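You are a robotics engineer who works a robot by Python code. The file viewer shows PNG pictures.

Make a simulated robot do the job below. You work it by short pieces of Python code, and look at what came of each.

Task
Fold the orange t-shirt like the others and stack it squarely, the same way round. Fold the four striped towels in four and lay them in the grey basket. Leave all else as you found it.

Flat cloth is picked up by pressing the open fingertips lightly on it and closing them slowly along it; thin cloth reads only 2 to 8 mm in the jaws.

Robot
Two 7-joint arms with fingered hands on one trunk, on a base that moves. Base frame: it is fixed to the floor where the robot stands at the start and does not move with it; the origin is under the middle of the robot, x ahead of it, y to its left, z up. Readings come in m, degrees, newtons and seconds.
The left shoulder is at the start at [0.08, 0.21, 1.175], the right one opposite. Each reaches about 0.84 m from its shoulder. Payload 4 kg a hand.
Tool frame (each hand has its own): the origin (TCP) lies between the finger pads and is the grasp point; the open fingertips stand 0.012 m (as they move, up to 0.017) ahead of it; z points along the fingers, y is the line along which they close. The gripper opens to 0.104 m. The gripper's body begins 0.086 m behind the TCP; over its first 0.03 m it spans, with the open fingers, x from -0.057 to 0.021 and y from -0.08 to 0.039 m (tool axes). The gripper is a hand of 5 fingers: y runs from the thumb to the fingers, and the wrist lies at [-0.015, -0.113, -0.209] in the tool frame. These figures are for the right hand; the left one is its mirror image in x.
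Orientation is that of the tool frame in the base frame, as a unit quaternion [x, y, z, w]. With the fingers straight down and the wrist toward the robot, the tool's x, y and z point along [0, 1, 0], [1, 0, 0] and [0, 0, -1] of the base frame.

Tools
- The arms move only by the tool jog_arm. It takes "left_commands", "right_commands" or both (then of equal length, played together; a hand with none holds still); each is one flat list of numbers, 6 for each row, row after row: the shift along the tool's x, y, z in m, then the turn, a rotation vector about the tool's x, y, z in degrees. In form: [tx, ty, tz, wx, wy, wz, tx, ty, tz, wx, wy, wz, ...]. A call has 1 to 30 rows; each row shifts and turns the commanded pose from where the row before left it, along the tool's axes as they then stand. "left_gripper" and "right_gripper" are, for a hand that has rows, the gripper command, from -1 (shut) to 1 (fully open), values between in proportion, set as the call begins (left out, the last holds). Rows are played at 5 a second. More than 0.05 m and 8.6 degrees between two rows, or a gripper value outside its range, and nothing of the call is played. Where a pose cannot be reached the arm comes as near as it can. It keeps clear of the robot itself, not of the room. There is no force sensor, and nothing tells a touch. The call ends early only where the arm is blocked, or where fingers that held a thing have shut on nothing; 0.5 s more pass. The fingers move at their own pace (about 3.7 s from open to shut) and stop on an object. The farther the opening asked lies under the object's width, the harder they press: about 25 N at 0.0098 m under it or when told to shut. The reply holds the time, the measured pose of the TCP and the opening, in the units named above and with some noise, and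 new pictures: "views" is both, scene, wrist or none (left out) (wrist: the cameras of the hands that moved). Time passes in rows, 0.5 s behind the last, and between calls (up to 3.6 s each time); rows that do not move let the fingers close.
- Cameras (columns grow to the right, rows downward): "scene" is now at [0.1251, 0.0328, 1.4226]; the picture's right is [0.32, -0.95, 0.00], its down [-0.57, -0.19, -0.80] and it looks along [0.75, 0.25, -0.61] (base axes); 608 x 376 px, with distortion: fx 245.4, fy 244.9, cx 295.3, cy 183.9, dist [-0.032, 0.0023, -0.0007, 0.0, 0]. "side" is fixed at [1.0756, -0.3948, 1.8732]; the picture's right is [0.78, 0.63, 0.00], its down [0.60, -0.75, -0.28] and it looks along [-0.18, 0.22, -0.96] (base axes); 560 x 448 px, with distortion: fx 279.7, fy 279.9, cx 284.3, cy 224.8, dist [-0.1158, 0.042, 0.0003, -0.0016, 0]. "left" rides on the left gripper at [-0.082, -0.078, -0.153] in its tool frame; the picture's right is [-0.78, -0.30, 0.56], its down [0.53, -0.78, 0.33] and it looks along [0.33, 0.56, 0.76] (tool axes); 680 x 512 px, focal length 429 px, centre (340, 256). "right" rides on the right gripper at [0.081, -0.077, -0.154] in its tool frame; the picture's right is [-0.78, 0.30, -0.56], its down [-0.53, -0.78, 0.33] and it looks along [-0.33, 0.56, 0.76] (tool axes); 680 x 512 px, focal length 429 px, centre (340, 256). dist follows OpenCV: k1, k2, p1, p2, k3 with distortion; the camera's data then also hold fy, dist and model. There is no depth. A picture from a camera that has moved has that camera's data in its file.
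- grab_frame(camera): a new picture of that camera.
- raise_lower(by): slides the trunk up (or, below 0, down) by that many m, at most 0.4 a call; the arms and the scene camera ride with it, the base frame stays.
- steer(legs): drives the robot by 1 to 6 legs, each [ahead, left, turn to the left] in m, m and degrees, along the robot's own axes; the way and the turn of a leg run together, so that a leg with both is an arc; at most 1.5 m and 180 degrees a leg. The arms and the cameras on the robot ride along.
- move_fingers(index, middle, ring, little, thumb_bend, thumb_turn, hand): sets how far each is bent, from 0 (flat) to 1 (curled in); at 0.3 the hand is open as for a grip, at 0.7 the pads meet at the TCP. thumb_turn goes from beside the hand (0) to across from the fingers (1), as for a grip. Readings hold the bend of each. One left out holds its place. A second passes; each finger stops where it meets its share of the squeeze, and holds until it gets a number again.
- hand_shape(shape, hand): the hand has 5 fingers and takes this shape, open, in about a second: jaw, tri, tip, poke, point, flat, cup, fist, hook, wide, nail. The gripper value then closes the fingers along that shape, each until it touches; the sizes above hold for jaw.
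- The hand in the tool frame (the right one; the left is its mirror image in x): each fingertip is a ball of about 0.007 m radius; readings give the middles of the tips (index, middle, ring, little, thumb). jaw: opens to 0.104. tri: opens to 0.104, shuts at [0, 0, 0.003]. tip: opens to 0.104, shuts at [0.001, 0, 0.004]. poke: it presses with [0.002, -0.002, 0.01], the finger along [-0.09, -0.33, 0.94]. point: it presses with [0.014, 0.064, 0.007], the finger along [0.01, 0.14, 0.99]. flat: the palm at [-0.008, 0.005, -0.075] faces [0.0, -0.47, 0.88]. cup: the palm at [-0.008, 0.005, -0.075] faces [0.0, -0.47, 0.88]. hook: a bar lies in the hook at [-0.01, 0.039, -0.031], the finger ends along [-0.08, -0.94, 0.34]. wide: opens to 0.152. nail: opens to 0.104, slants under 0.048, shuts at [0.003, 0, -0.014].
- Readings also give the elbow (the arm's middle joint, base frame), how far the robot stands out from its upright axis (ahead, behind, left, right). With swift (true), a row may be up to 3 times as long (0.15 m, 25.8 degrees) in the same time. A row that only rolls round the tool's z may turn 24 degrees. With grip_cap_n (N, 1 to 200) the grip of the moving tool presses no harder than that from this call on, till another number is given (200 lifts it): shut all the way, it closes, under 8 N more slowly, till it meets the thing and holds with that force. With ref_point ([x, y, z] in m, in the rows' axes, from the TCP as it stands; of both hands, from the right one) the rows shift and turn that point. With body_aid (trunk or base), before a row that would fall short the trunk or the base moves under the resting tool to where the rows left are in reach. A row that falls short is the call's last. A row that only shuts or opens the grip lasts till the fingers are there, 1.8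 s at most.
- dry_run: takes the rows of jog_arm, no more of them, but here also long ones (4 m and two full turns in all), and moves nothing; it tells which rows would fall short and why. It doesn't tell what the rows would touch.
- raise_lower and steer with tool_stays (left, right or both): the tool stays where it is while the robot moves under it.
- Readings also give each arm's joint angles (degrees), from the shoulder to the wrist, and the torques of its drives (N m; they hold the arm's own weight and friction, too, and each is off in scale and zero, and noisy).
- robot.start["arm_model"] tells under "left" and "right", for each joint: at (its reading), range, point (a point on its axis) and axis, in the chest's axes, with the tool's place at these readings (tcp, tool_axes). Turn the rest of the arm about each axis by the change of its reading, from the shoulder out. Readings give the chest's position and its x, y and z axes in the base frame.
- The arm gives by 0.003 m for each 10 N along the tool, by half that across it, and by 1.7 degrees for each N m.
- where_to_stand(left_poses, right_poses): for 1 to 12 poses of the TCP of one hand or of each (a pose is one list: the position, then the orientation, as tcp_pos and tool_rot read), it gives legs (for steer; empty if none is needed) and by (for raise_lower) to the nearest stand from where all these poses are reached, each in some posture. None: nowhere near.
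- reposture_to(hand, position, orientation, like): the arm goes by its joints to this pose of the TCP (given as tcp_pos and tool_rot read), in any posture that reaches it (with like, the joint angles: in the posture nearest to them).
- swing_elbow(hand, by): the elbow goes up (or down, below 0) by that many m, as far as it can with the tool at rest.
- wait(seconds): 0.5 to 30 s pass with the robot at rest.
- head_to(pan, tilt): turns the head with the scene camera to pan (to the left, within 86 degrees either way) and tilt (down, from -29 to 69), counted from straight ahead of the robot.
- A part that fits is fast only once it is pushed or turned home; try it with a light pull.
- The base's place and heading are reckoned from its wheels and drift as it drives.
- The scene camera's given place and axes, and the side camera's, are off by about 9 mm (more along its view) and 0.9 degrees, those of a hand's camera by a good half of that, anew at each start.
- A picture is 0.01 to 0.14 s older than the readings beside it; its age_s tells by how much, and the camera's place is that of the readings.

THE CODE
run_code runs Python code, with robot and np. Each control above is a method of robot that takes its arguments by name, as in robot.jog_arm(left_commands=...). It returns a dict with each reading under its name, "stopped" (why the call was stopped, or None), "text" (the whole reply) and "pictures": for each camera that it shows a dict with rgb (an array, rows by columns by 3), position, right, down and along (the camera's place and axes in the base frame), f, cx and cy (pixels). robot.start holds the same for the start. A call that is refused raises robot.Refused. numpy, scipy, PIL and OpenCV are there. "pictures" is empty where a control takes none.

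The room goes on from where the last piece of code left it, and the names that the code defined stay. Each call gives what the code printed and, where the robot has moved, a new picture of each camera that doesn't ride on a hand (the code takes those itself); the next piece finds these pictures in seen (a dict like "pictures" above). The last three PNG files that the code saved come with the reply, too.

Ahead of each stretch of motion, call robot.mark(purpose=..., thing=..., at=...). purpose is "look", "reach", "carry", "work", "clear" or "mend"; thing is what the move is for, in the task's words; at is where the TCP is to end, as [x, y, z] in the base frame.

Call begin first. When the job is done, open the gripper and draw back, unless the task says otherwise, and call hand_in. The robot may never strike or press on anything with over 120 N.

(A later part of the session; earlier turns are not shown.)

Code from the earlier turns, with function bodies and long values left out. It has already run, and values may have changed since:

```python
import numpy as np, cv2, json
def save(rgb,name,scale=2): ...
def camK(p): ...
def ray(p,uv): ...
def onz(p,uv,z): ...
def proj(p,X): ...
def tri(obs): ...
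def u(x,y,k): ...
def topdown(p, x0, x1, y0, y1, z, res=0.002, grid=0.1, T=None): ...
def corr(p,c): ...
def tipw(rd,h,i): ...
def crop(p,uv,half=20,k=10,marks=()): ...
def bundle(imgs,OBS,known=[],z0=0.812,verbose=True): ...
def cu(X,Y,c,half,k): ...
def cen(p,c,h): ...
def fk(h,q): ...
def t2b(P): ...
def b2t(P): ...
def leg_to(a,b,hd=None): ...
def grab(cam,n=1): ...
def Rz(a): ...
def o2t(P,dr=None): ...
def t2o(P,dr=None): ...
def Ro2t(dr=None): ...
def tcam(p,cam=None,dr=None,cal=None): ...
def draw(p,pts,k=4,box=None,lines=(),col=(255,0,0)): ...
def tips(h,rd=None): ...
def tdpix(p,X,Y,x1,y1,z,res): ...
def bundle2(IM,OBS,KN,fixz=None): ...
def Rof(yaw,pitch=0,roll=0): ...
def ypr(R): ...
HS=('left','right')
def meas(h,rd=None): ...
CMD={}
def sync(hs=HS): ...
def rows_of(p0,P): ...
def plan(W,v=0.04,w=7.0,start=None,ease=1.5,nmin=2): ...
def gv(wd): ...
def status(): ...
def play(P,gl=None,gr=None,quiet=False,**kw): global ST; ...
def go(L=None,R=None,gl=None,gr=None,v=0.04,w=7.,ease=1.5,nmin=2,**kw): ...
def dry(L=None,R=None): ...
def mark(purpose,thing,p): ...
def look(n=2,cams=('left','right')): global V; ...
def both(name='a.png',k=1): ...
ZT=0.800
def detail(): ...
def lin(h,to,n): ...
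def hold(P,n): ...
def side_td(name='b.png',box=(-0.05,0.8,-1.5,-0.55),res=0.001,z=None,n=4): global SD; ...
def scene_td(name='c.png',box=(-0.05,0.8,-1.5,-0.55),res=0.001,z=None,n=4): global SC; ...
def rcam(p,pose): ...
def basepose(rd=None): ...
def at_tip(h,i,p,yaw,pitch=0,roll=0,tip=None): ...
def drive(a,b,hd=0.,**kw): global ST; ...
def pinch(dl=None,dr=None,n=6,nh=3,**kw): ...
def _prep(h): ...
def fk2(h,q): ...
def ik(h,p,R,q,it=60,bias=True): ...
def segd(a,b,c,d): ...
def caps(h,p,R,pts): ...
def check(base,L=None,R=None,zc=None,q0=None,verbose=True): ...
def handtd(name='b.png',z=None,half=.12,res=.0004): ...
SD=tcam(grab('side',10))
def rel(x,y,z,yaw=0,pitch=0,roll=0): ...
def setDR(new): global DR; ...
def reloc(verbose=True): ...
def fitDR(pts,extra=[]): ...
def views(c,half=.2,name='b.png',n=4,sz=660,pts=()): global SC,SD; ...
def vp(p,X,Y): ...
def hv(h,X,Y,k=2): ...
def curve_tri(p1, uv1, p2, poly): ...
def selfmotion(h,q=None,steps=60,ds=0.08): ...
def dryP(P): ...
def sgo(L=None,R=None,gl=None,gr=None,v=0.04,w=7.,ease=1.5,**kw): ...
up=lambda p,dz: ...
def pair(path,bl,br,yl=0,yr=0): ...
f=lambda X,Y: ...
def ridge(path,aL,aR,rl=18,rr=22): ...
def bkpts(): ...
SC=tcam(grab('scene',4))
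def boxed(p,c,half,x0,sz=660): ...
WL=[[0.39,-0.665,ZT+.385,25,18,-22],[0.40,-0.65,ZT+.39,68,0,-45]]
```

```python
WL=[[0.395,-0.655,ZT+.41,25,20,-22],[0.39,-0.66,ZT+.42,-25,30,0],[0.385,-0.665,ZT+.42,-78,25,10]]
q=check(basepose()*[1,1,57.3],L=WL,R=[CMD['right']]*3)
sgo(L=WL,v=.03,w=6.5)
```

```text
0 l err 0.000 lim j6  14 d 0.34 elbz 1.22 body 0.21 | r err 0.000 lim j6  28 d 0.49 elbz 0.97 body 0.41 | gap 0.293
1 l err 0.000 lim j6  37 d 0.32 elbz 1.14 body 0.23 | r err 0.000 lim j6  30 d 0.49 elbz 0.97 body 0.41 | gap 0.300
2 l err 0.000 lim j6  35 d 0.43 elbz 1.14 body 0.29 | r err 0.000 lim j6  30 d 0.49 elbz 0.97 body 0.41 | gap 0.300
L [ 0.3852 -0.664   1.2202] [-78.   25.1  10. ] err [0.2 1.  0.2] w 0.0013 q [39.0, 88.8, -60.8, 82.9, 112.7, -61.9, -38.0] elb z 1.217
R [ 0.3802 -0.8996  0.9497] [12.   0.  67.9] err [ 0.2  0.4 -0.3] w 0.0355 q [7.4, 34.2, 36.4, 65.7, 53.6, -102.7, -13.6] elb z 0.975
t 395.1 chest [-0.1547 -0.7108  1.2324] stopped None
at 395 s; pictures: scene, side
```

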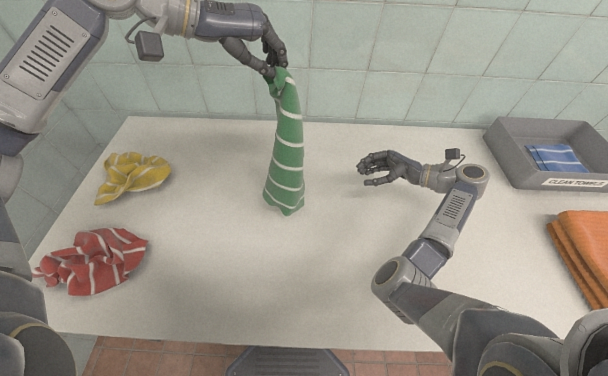

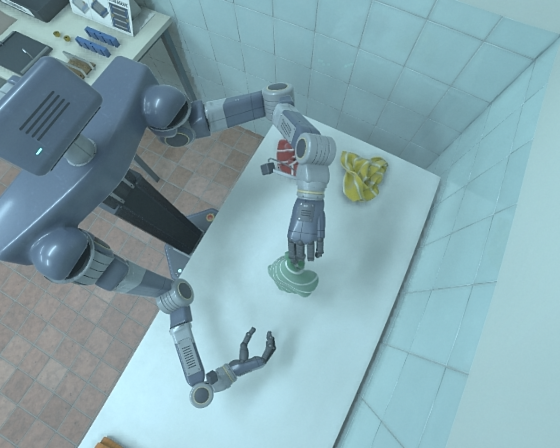

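```python
look(1); save(np.hstack([draw(V[h],tips(h),1) for h in HS]),'a.png',1)
views((0.40,-0.68,ZT+.18),0.2,'c.png',n=1)
```

```text
at 401 s; pictures: a.png, c.png
```

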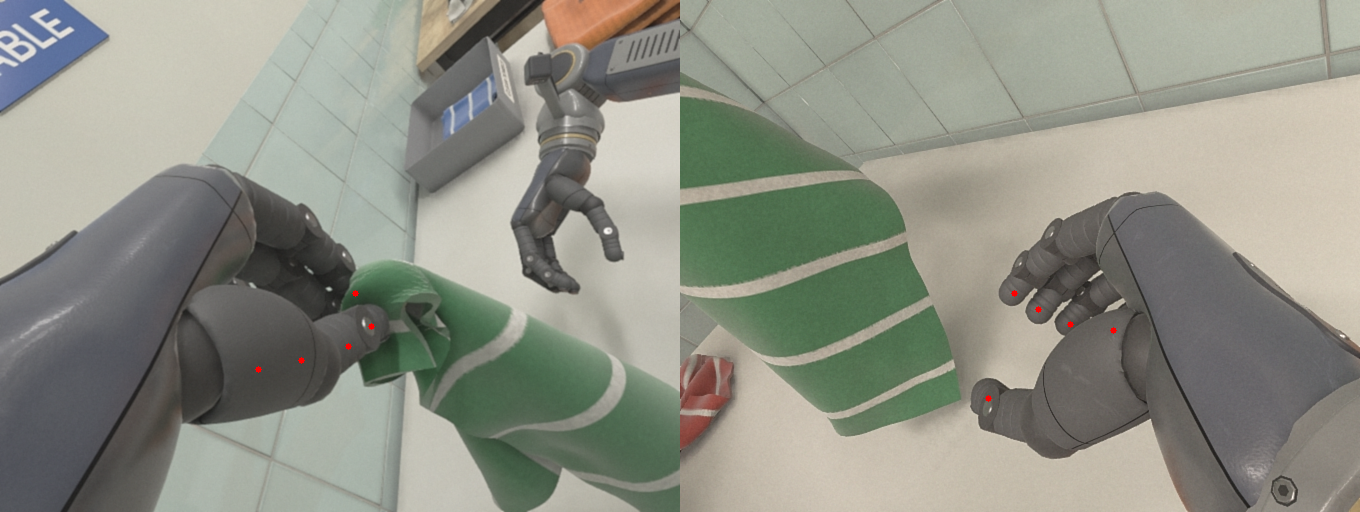

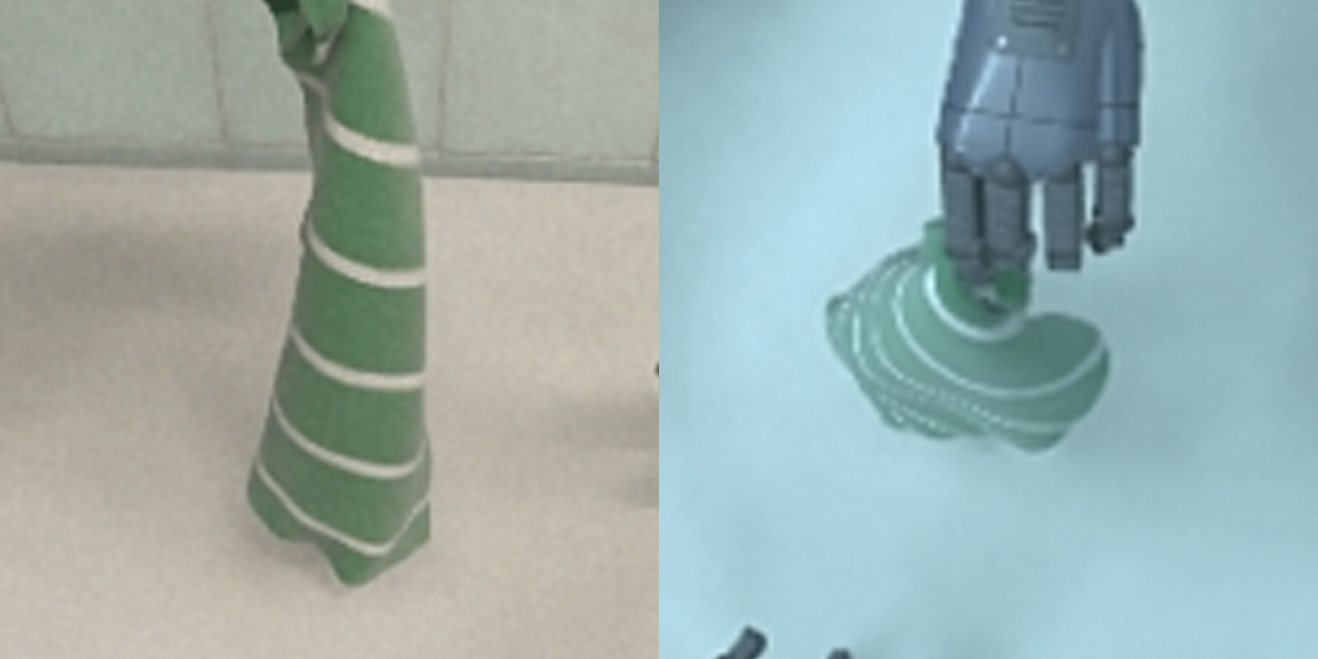

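```python
bp=basepose()*[1,1,57.3]
for W in ([0.33,-0.68,ZT+.43,-100,15,-20],[0.31,-0.68,ZT+.43,-110,5,-30],[0.30,-0.68,ZT+.43,-130,15,-20],[0.30,-0.66,ZT+.43,-150,25,0]):
    P=plan({'left':[W]},v=.03); print(W); 
    q=check(bp,L=P['left'][-1:]); print(np.degrees(q['left']).round(0)); print(dryP(P))
```

```text
[0.33, -0.68, 1.23, -100, 15, -20]
0 l err 0.000 lim j6   2 d 0.55 elbz 1.23 body 0.36 | 
[   9.   92.  -44.   40.  115. -113.  -45.]
True
[0.31, -0.68, 1.23, -110, 5, -30]
0 l err 0.114 lim j6   0 d 0.58 elbz 1.28 body 0.35 | 
[  -2.  101.  -60.   20.  120. -115.  -53.]
True
[0.3, -0.68, 1.23, -130, 15, -20]
0 l err 0.217 lim j6   0 d 0.60 elbz 1.29 body 0.33 | 
[  -9.  103.  -42.    8.  102. -115.  -77.]
['left hand would fall short: row 11 (row 11: joint 5, 6 at its end (1 is at the shoulder); short by 0.007 m and 6.0 degrees; the last pose is in reach with the trunk moved by 0.1 m; with body_aid the robot looks for a place from which the rows are in reach)']
False
[0.3, -0.66, 1.23, -150, 25, 0]
0 l err 0.266 lim j6   0 d 0.60 elbz 1.28 body 0.33 | 
[  -5.  102.  -37.    6.  104. -115.  -99.]
['left hand would fall short: row 11, 12 (row 11: joint 5, 6 at its end (1 is at the shoulder); short by 0.006 m and 6.0 degrees; the last pose is in reach with the trunk moved by 0.15 m; with body_aid the robot looks for a place from which the rows are in reach)']
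False
at 402 s; pictures: scene, side
```

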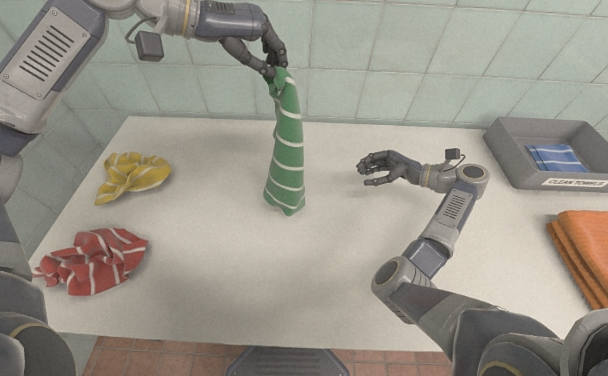

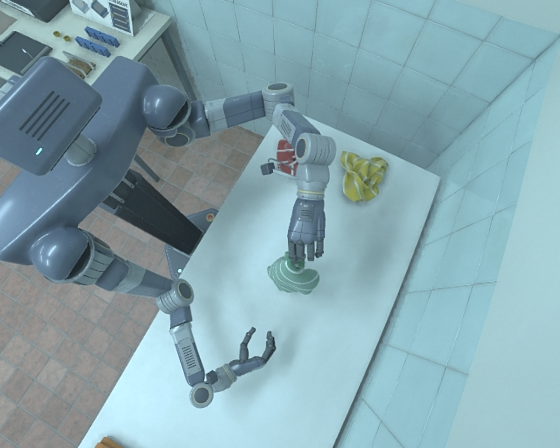

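```python
sgo(L=[[0.325,-0.675,ZT+.44,-98,12,-25]],v=.02,w=4)
```

```text
L [ 0.325  -0.6741  1.2395] [-98.1  12.2 -24.7] err [ 0.   0.9 -0.5] w 0.0013 q [13.1, 98.6, -62.1, 40.0, 132.3, -109.8, -43.8] elb z 1.269
R [ 0.3802 -0.8998  0.9496] [12.   0.  67.9] err [ 0.2  0.2 -0.4] w 0.0355 q [7.4, 34.2, 36.4, 65.6, 53.6, -102.7, -13.7] elb z 0.976
t 405.7 chest [-0.1544 -0.711   1.2331] stopped None
at 406 s; pictures: scene, side
```

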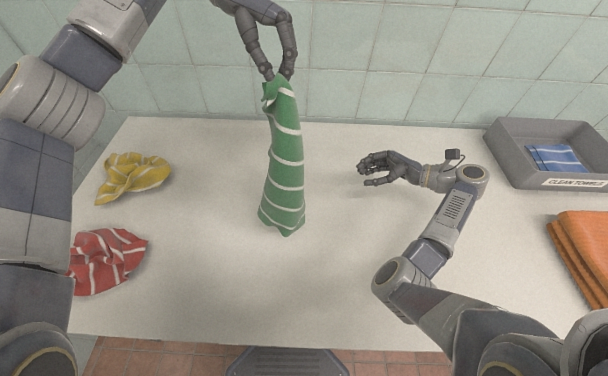

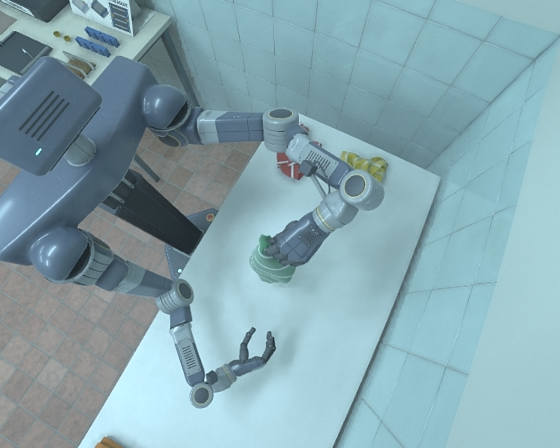

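```python
look(1); save(np.hstack([draw(V[h],tips(h),1) for h in HS]),'a.png',1)
views((0.33,-0.68,ZT+.2),0.2,'c.png',n=1)
```

```text
at 409 s; pictures: a.png, c.png
```

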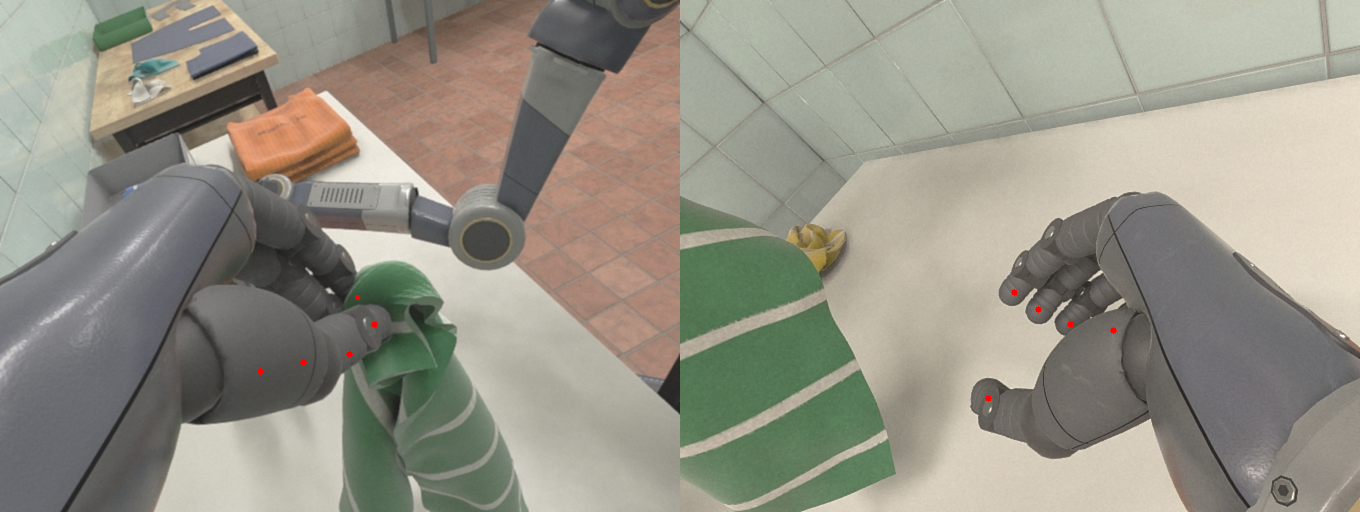

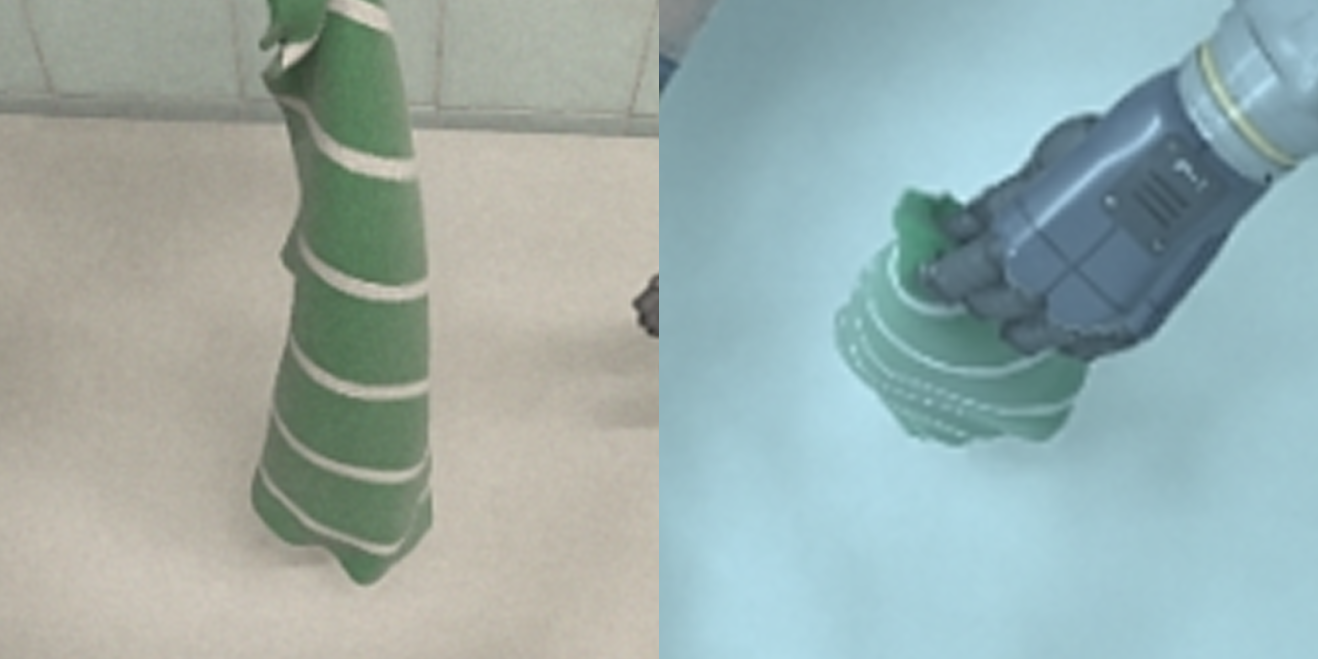

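```python
WL=[[0.36,-0.64,ZT+.52,-72,35,8]]
WR=[[0.37,-0.85,ZT+.135,28,0,72]]
q=check(bp,L=WL,R=WR)
mark('reach','green towel bottom corner',[0.38,-0.68,ZT+.12])
sgo(L=WL,R=WR,gr=.045,v=.015,w=4)
```

```text
0 l err 0.000 lim j6  35 d 0.42 elbz 1.17 body 0.27 | r err 0.000 lim j6  22 d 0.53 elbz 0.99 body 0.44 | gap 0.300
L [ 0.3598 -0.6384  1.3199] [-72.   34.9   7.9] err [-0.2  1.6 -0.1] w 0.001 q [46.2, 94.8, -52.7, 85.8, 119.6, -59.7, -29.1] elb z 1.246
R [ 0.3699 -0.8497  0.9347] [27.9  0.1 71.9] err [-0.1  0.3 -0.3] w 0.0425 q [6.8, 39.9, 32.3, 49.8, 53.4, -107.5, -21.0] elb z 0.992
t 412.4 chest [-0.1549 -0.7104  1.2329] stopped None
at 413 s; pictures: scene, side
```

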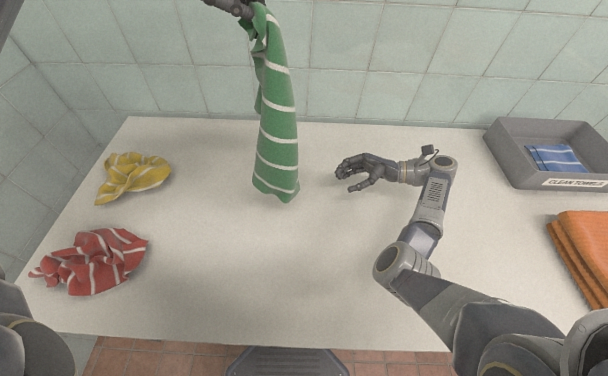

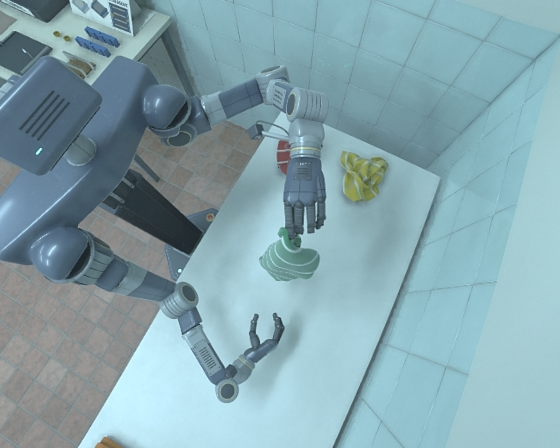

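```python
look(1); save(draw(V['right'],tips('right'),2),'a.png',1)
views((0.37,-0.68,ZT+.14),0.13,'c.png',n=1)
```

```text
at 414 s; pictures: a.png, c.png
```

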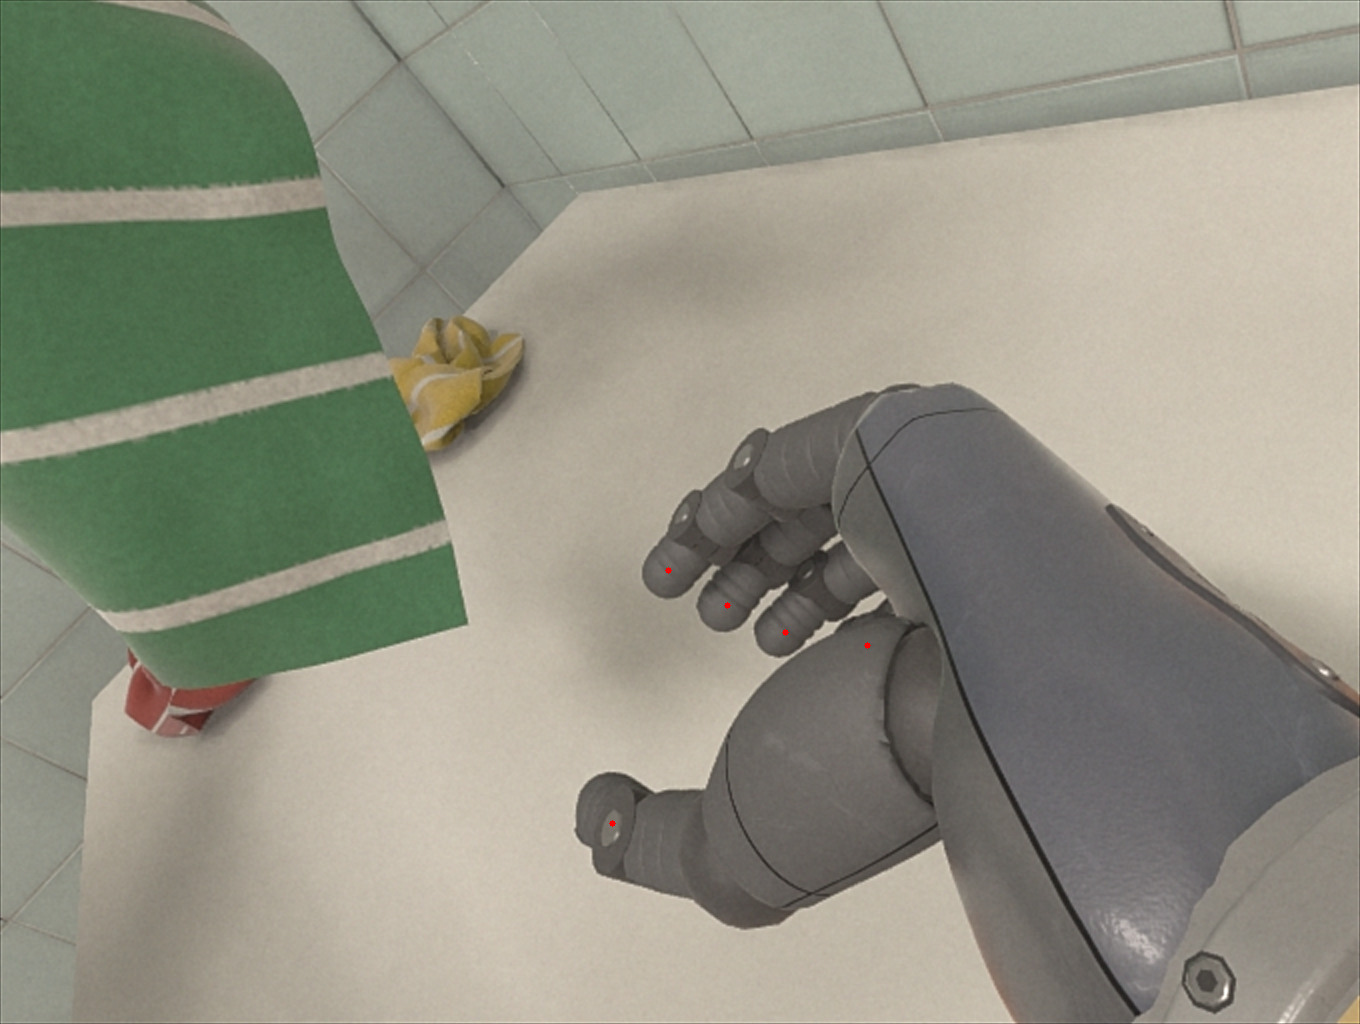

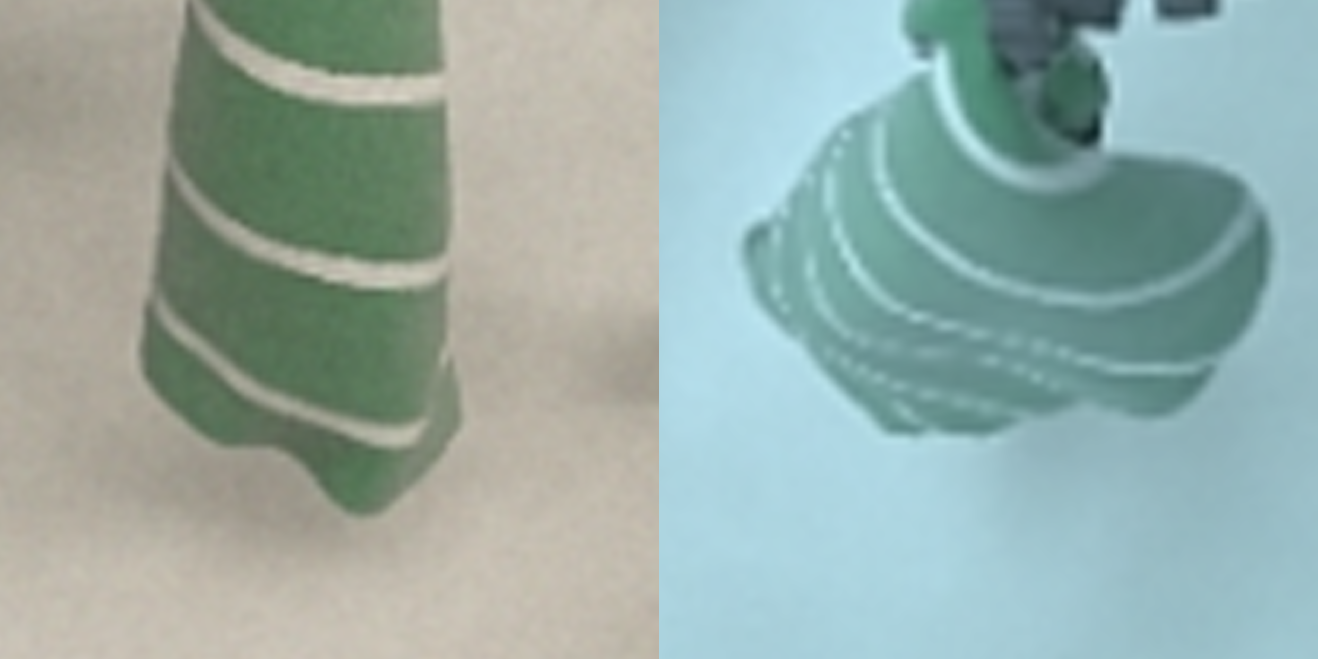

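```python
print('C',tri([vp(SC,463,415),hv('right',467,623)]))
print('s7 end',tri([vp(SC,449,356),hv('right',448,531)]))
print('lobe',tri([vp(SC,368,518),hv('right',175,688)]))
print('lobe stripe',tri([vp(SC,395,437),hv('right',118,620)]))
# known spacing along the long edge from the hand camera
def ray(p,uv):
    d=np.array(p['along'])+np.array(p['right'])*(uv[0]-p['cx'])/p['f']+np.array(p['down'])*(uv[1]-p['cy'])/p['f']; return d/np.linalg.norm(d)
print(V['right']['position'],[ray(V['right'],u(*x,2)).round(3) for x in ((467,623),(448,531),(385,364),(323,193))])
```

```text
C (array([ 0.3485, -0.73  ,  0.919 ]), [0.0004, 0.0004])
s7 end (array([ 0.3651, -0.7228,  0.9407]), [0.0034, 0.0034])
lobe (array([ 0.2724, -0.6967,  0.9652]), [0.0016, 0.0016])
lobe stripe (array([ 0.2846, -0.7057,  0.995 ]), [0.0009, 0.0009])
[ 0.363  -0.9976  1.0608] [array([-0.049,  0.882, -0.468]), array([ 0.016,  0.919, -0.394]), array([ 0.11 ,  0.967, -0.23 ]), array([ 0.195,  0.978, -0.072])]
at 414 s; pictures: none, as the robot has not moved
```

```python
Pp=np.array([0.344,-0.717,0.944]); yaw=40
Rm=Rof(yaw,0,85); 
pose=lambda dy,dz:list(Pp+Rm@np.array([0,dy,dz]))+[yaw,0,85]
W=[pose(.013,-.06),pose(.012,-.02),pose(.006,0)]
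q=check(bp,R=W)
sgo(R=W,v=[.025,.015,.01])
look(1); save(draw(V['right'],tips('right'),2),'a.png',1)
views((0.35,-0.70,ZT+.14),0.1,'c.png',n=1)
```

```text
0 r err 0.000 lim j4   9 d 0.59 elbz 1.05 body 0.50 | 
1 r err 0.000 lim j6  20 d 0.57 elbz 1.01 body 0.48 | 
2 r err 0.000 lim j6  22 d 0.55 elbz 0.99 body 0.46 | 
L [ 0.3603 -0.6381  1.3195] [-72.2  34.9   8. ] err [ 0.3  1.9 -0.5] w 0.001 q [46.1, 94.8, -52.7, 85.7, 119.7, -59.7, -29.2] elb z 1.246
R [ 0.3486 -0.7121  0.9429] [40.1 -0.1 84.8] err [-0.   1.  -1.1] w 0.0425 q [-9.1, 41.1, 34.5, 40.7, 59.9, -103.8, -17.3] elb z 0.996
t 417.1 chest [-0.1546 -0.7101  1.2329] stopped None
at 417 s; pictures: scene, side, a.png, c.png
```

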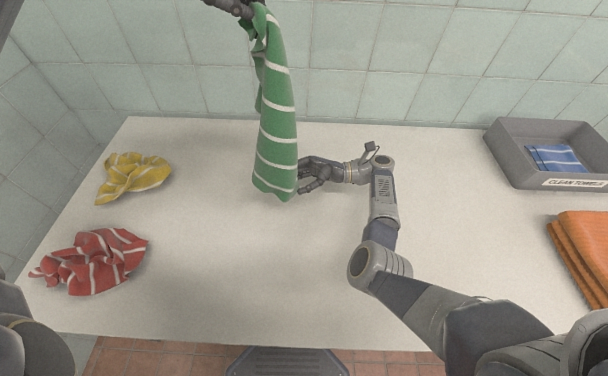

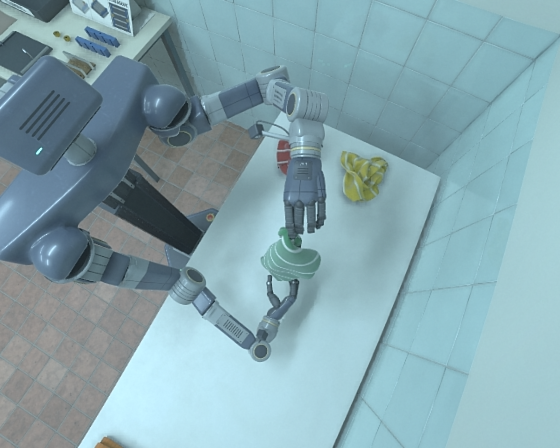

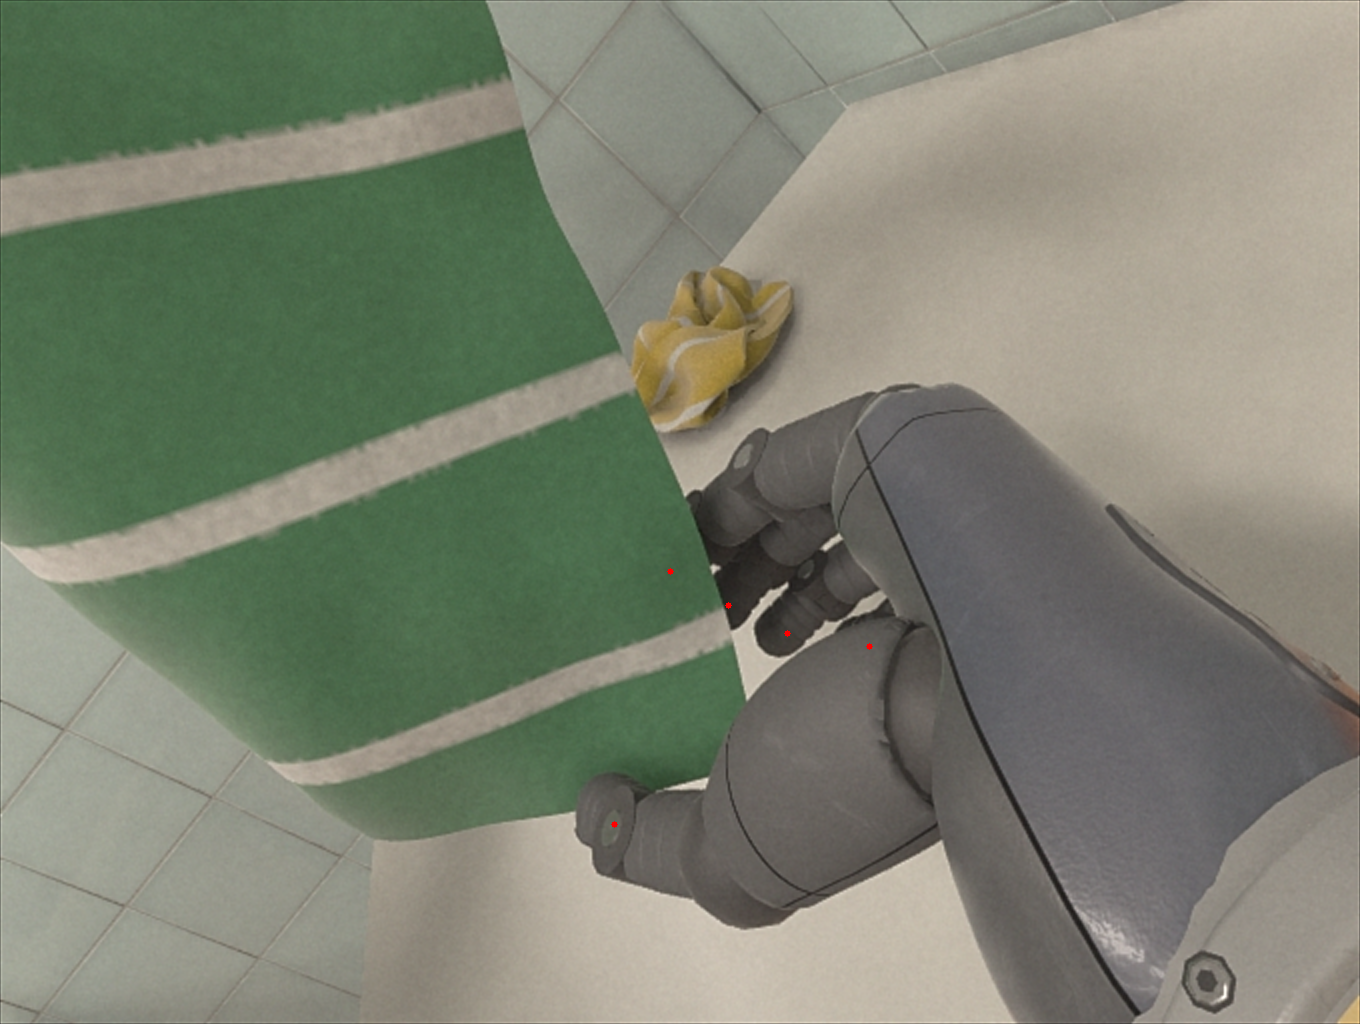

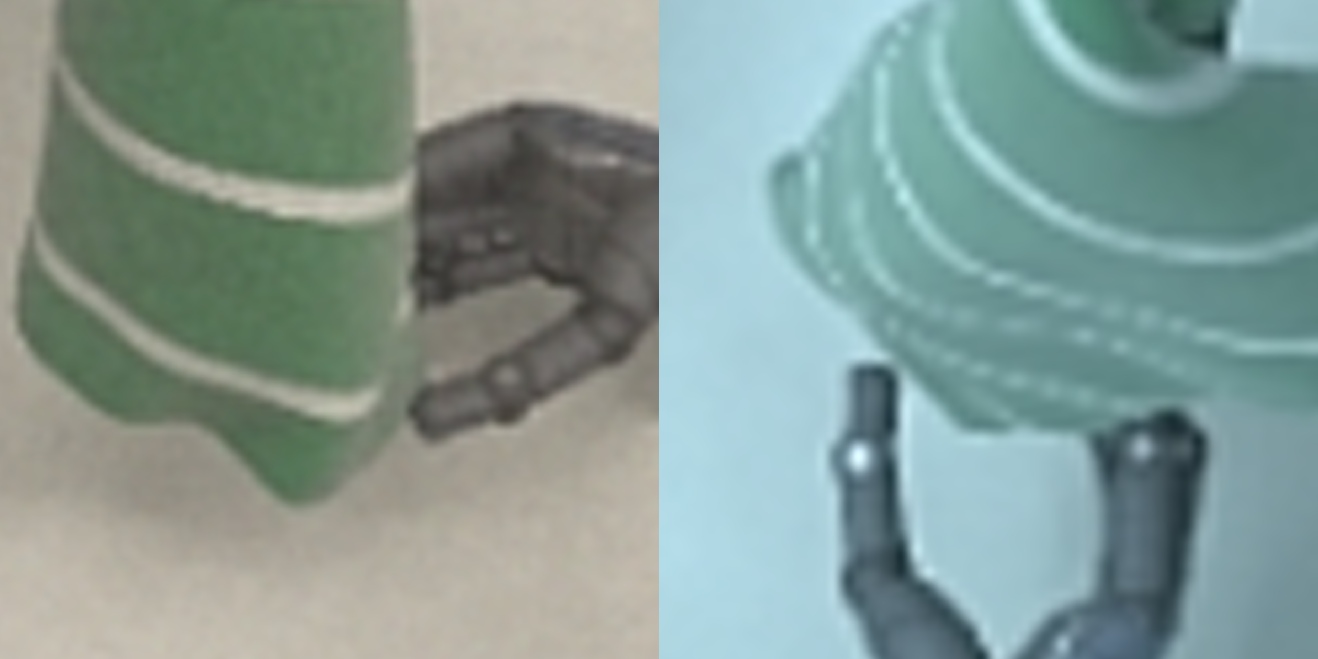

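```python
pinch(None,-0.006,n=6,nh=2,quiet=True)
WL=[[0.39,-0.58,ZT+.47,-62,35,6],[0.43,-0.535,ZT+.39,-50,33,3],[0.47,-0.515,ZT+.31,-40,30,0]]
WR=[[0.38,-0.80,ZT+.175,30,5,72],[0.425,-0.865,ZT+.23,18,12,55],[0.47,-0.895,ZT+.31,8,20,38]]
P=plan({'left':WL,'right':WR},v=.022); print(np.linalg.norm(P['left'][:,:3]-P['right'][:,:3],axis=1).round(3))
mark('work','green towel',WR[-1])
assert dryP(P); play(P)
```

```text
[0.382 0.378 0.374 0.371 0.368 0.367 0.366 0.366 0.367 0.367 0.368 0.37  0.374 0.378 0.38 ]
L [ 0.47   -0.5148  1.1106] [-40.1  30.5   0.1] err [0.  0.2 0.6] w 0.001 q [55.9, 75.5, -72.7, 83.5, 98.4, -41.2, -26.9] elb z 1.152
R [ 0.4699 -0.8934  1.1102] [ 8. 20. 38.] err [-0.1  1.6  0.2] w 0.0 q [2.4, 49.9, 26.9, 82.5, 38.0, -92.1, -12.4] elb z 1.026
t 425.2 chest [-0.1546 -0.7102  1.2332] stopped None
at 426 s; pictures: scene, side
```

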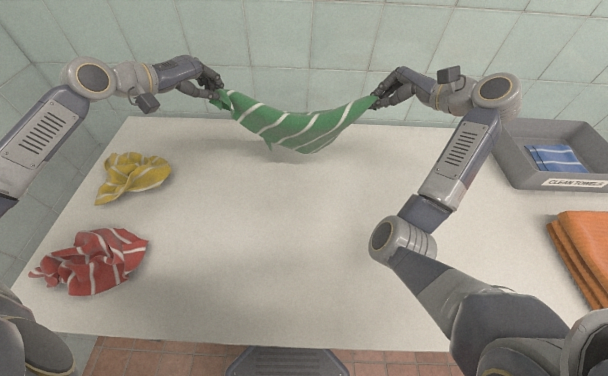

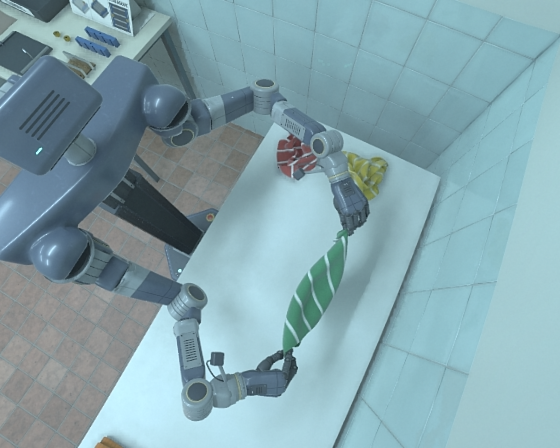

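```python
look(1); save(np.hstack([draw(V[h],tips(h),1) for h in HS]),'a.png',1)
views((0.47,-0.70,ZT+.2),0.26,'c.png',n=1)
```

```text
at 427 s; pictures: a.png, c.png
```

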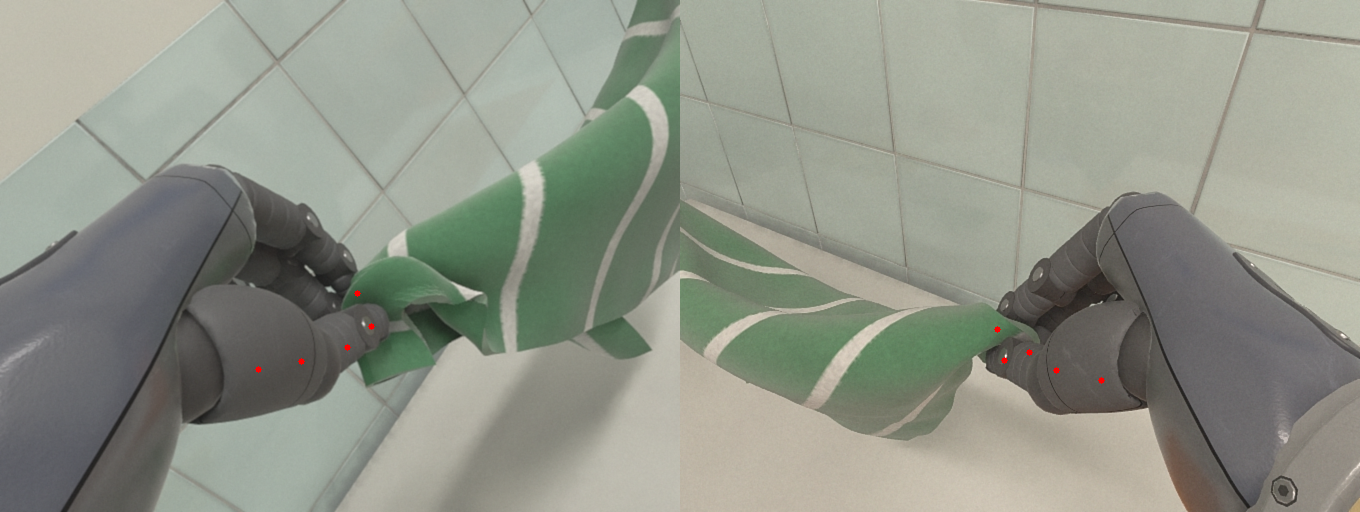

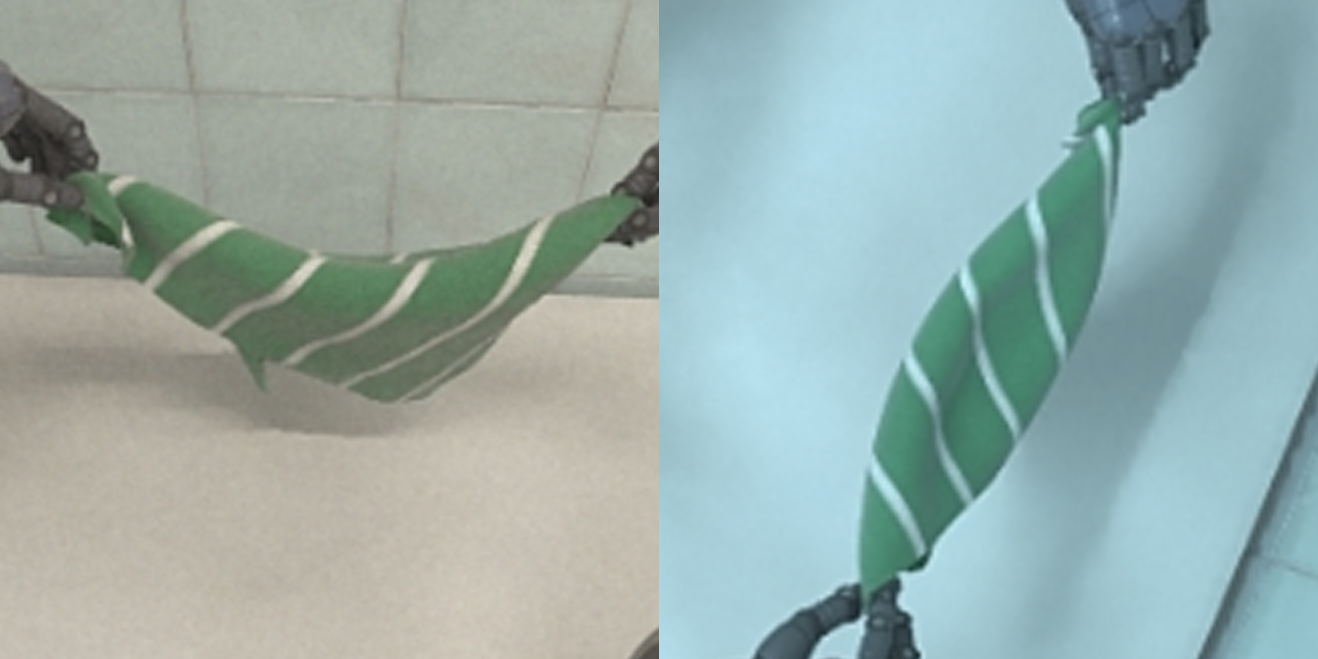

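```python
look(1); views((0.47,-0.70,ZT+.2),0.26,'c.png',n=2)
save(np.hstack([draw(V['left'],[],3,(480,250,680,450)),draw(V['right'],[],3,(100,280,300,480))]),'a.png',1)
print(tri([vp(SC,263,390),hv('left',650,352,1)]))
print(tri([vp(SC,398,402),hv('right',228,440,1)]))
```

```text
Traceback (most recent call last):
  File "code131", line 3, in <module>
    print(tri([vp(SC,263,390),hv('left',650,352,1)]))
          ~~~^^^^^^^^^^^^^^^^^^^^^^^^^^^^^^^^^^^^^^^
  File "code3", line 27, in tri
    C,v=ray(p,uv);M=np.eye(3)-np.outer(v,v);A+=M;b+=M@C;rs.append((C,M))
    ^^^
ValueError: too many values to unpack (expected 2)
at 427 s; pictures: c.png, a.png
```

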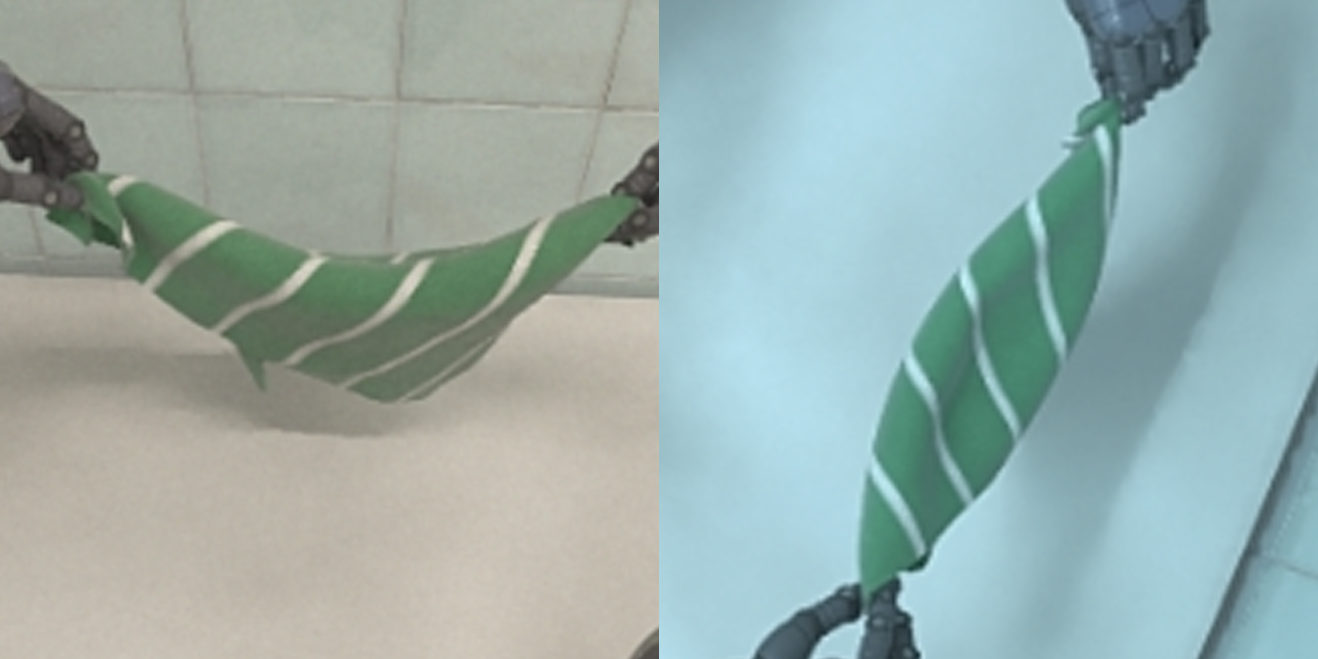

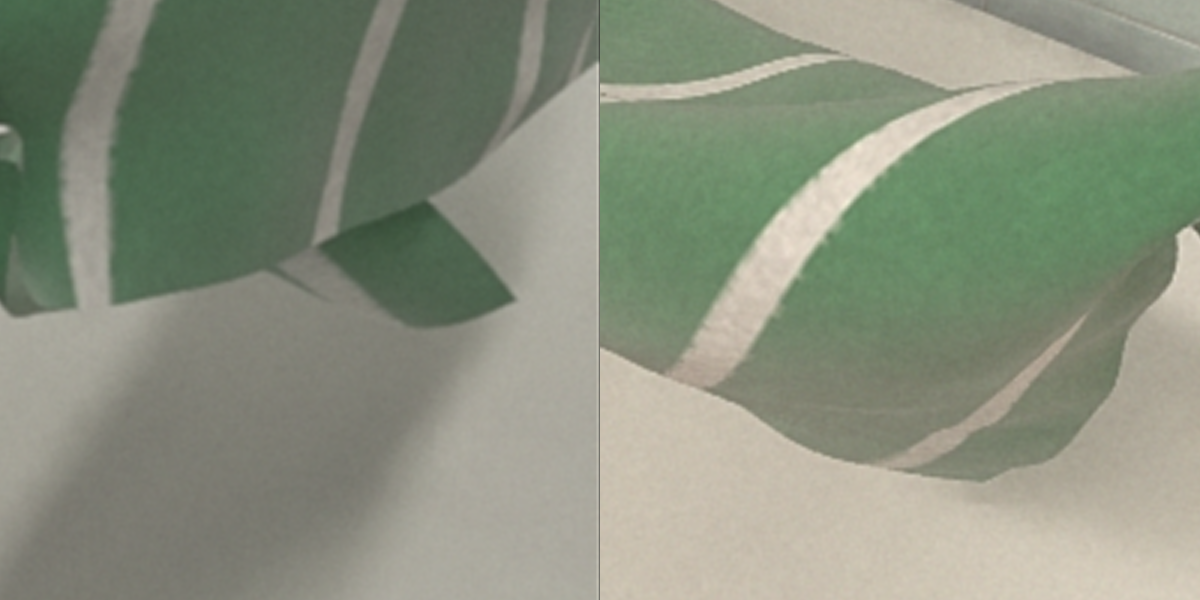

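```python
print([k for k in SC.keys()])
def ray(p,uv):
    K=np.array([[p['f'],0,p['cx']],[0,p.get('fy',p['f']),p['cy']],[0,0,1.]]); d=p.get('dist',None)
    xy=cv2.undistortPointsIter(np.array([[uv]],float),K,np.array(d if d is not None else [0,0,0,0,0],float),None,None,(cv2.TERM_CRITERIA_COUNT|cv2.TERM_CRITERIA_EPS,50,1e-9))[0,0]
    v=np.array(p['along'])+np.array(p['right'])*xy[0]+np.array(p['down'])*xy[1]
    return np.array(p['position'],float),v/np.linalg.norm(v)
for p in (SC,SD,V['left']):
    X=np.array([0.5,-0.45,0.8]) if p is not V['left'] else np.array([0.55,-0.7,0.8])
    print(onz(p,proj(p,X),0.8)-X)
print(tri([vp(SC,263,390),hv('left',652,350,1)]))
print(tri([vp(SC,398,402),hv('right',228,440,1)]))
```

```text
['position', 'right', 'down', 'along', 'f', 'cx', 'cy', 'fy', 'dist', 'model', 'age_s', 'rgb', 'cam', 'box', 'k', 'x0']
[-0. -0.  0.]
[-0. -0.  0.]
[0. 0. 0.]
(array([ 0.4653, -0.6421,  0.9384]), [0.0001, 0.0001])
(array([ 0.534 , -0.7608,  0.8552]), [0.0026, 0.0026])
at 427 s; pictures: none, as the robot has not moved
```

```python
path=[(0.36,.315),(0.25,.30),(0.245,.262),(0.32,.228),(0.39,.175),(0.46,.11),(0.52,.055)]
WL=[[a,-0.51,ZT+z,-40,p,0] for (a,z),p in zip(path,(30,30,30,28,24,20,16))]
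WR=[[a,-0.897,ZT+z,8,p,r] for (a,z),p,r in zip(path,(20,20,20,16,12,8,5),(38,38,38,36,34,32,30))]
q=check(bp,L=WL,R=WR)
mark('work','green towel',WR[-1])
sgo(L=WL,R=WR,v=[.025,.022,.012,.018,.022,.022,.02])
side_td('b.png',box=(0.15,0.62,-1.0,-0.42),res=0.0006)
```

```text
0 l err 0.000 lim j4  40 d 0.33 elbz 1.01 body 0.24 | r err 0.000 lim j6  33 d 0.33 elbz 0.99 body 0.25 | gap 0.300
1 l err 0.000 lim j4  19 d 0.23 elbz 0.96 body 0.14 | r err 0.000 lim j4  21 d 0.24 elbz 0.95 body 0.15 | gap 0.300
2 l err 0.000 lim j4  20 d 0.23 elbz 0.94 body 0.15 | r err 0.000 lim j6  19 d 0.24 elbz 0.94 body 0.16 | gap 0.300
3 l err 0.000 lim j6  31 d 0.30 elbz 0.95 body 0.22 | r err 0.000 lim j6  29 d 0.31 elbz 0.95 body 0.23 | gap 0.300
4 l err 0.000 lim j6  40 d 0.38 elbz 0.96 body 0.31 | r err 0.000 lim j6  38 d 0.38 elbz 0.96 body 0.31 | gap 0.300
5 l err 0.000 lim j6  49 d 0.46 elbz 0.98 body 0.39 | r err 0.000 lim j6  47 d 0.47 elbz 0.97 body 0.40 | gap 0.300
6 l err 0.000 lim j4  43 d 0.54 elbz 1.01 body 0.47 | r err 0.000 lim j4  41 d 0.54 elbz 1.01 body 0.47 | gap 0.300
L [ 0.522 -0.511  0.854] [-39.8  16.3  -0. ] err [ 2. -1. -1.] w 0.0013 q [36.1, 59.1, -76.0, 46.4, 101.2, -37.2, -56.3] elb z 1.076
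R [ 0.5209 -0.8966  0.8553] [ 7.8  5.1 29.9] err [0.9 0.4 0.3] w 0.0 q [9.1, 44.2, 11.8, 45.4, 37.2, -63.2, -27.1] elb z 1.005
t 435.8 chest [-0.1542 -0.7105  1.2339] stopped None
at 436 s; pictures: scene, side, b.png
```

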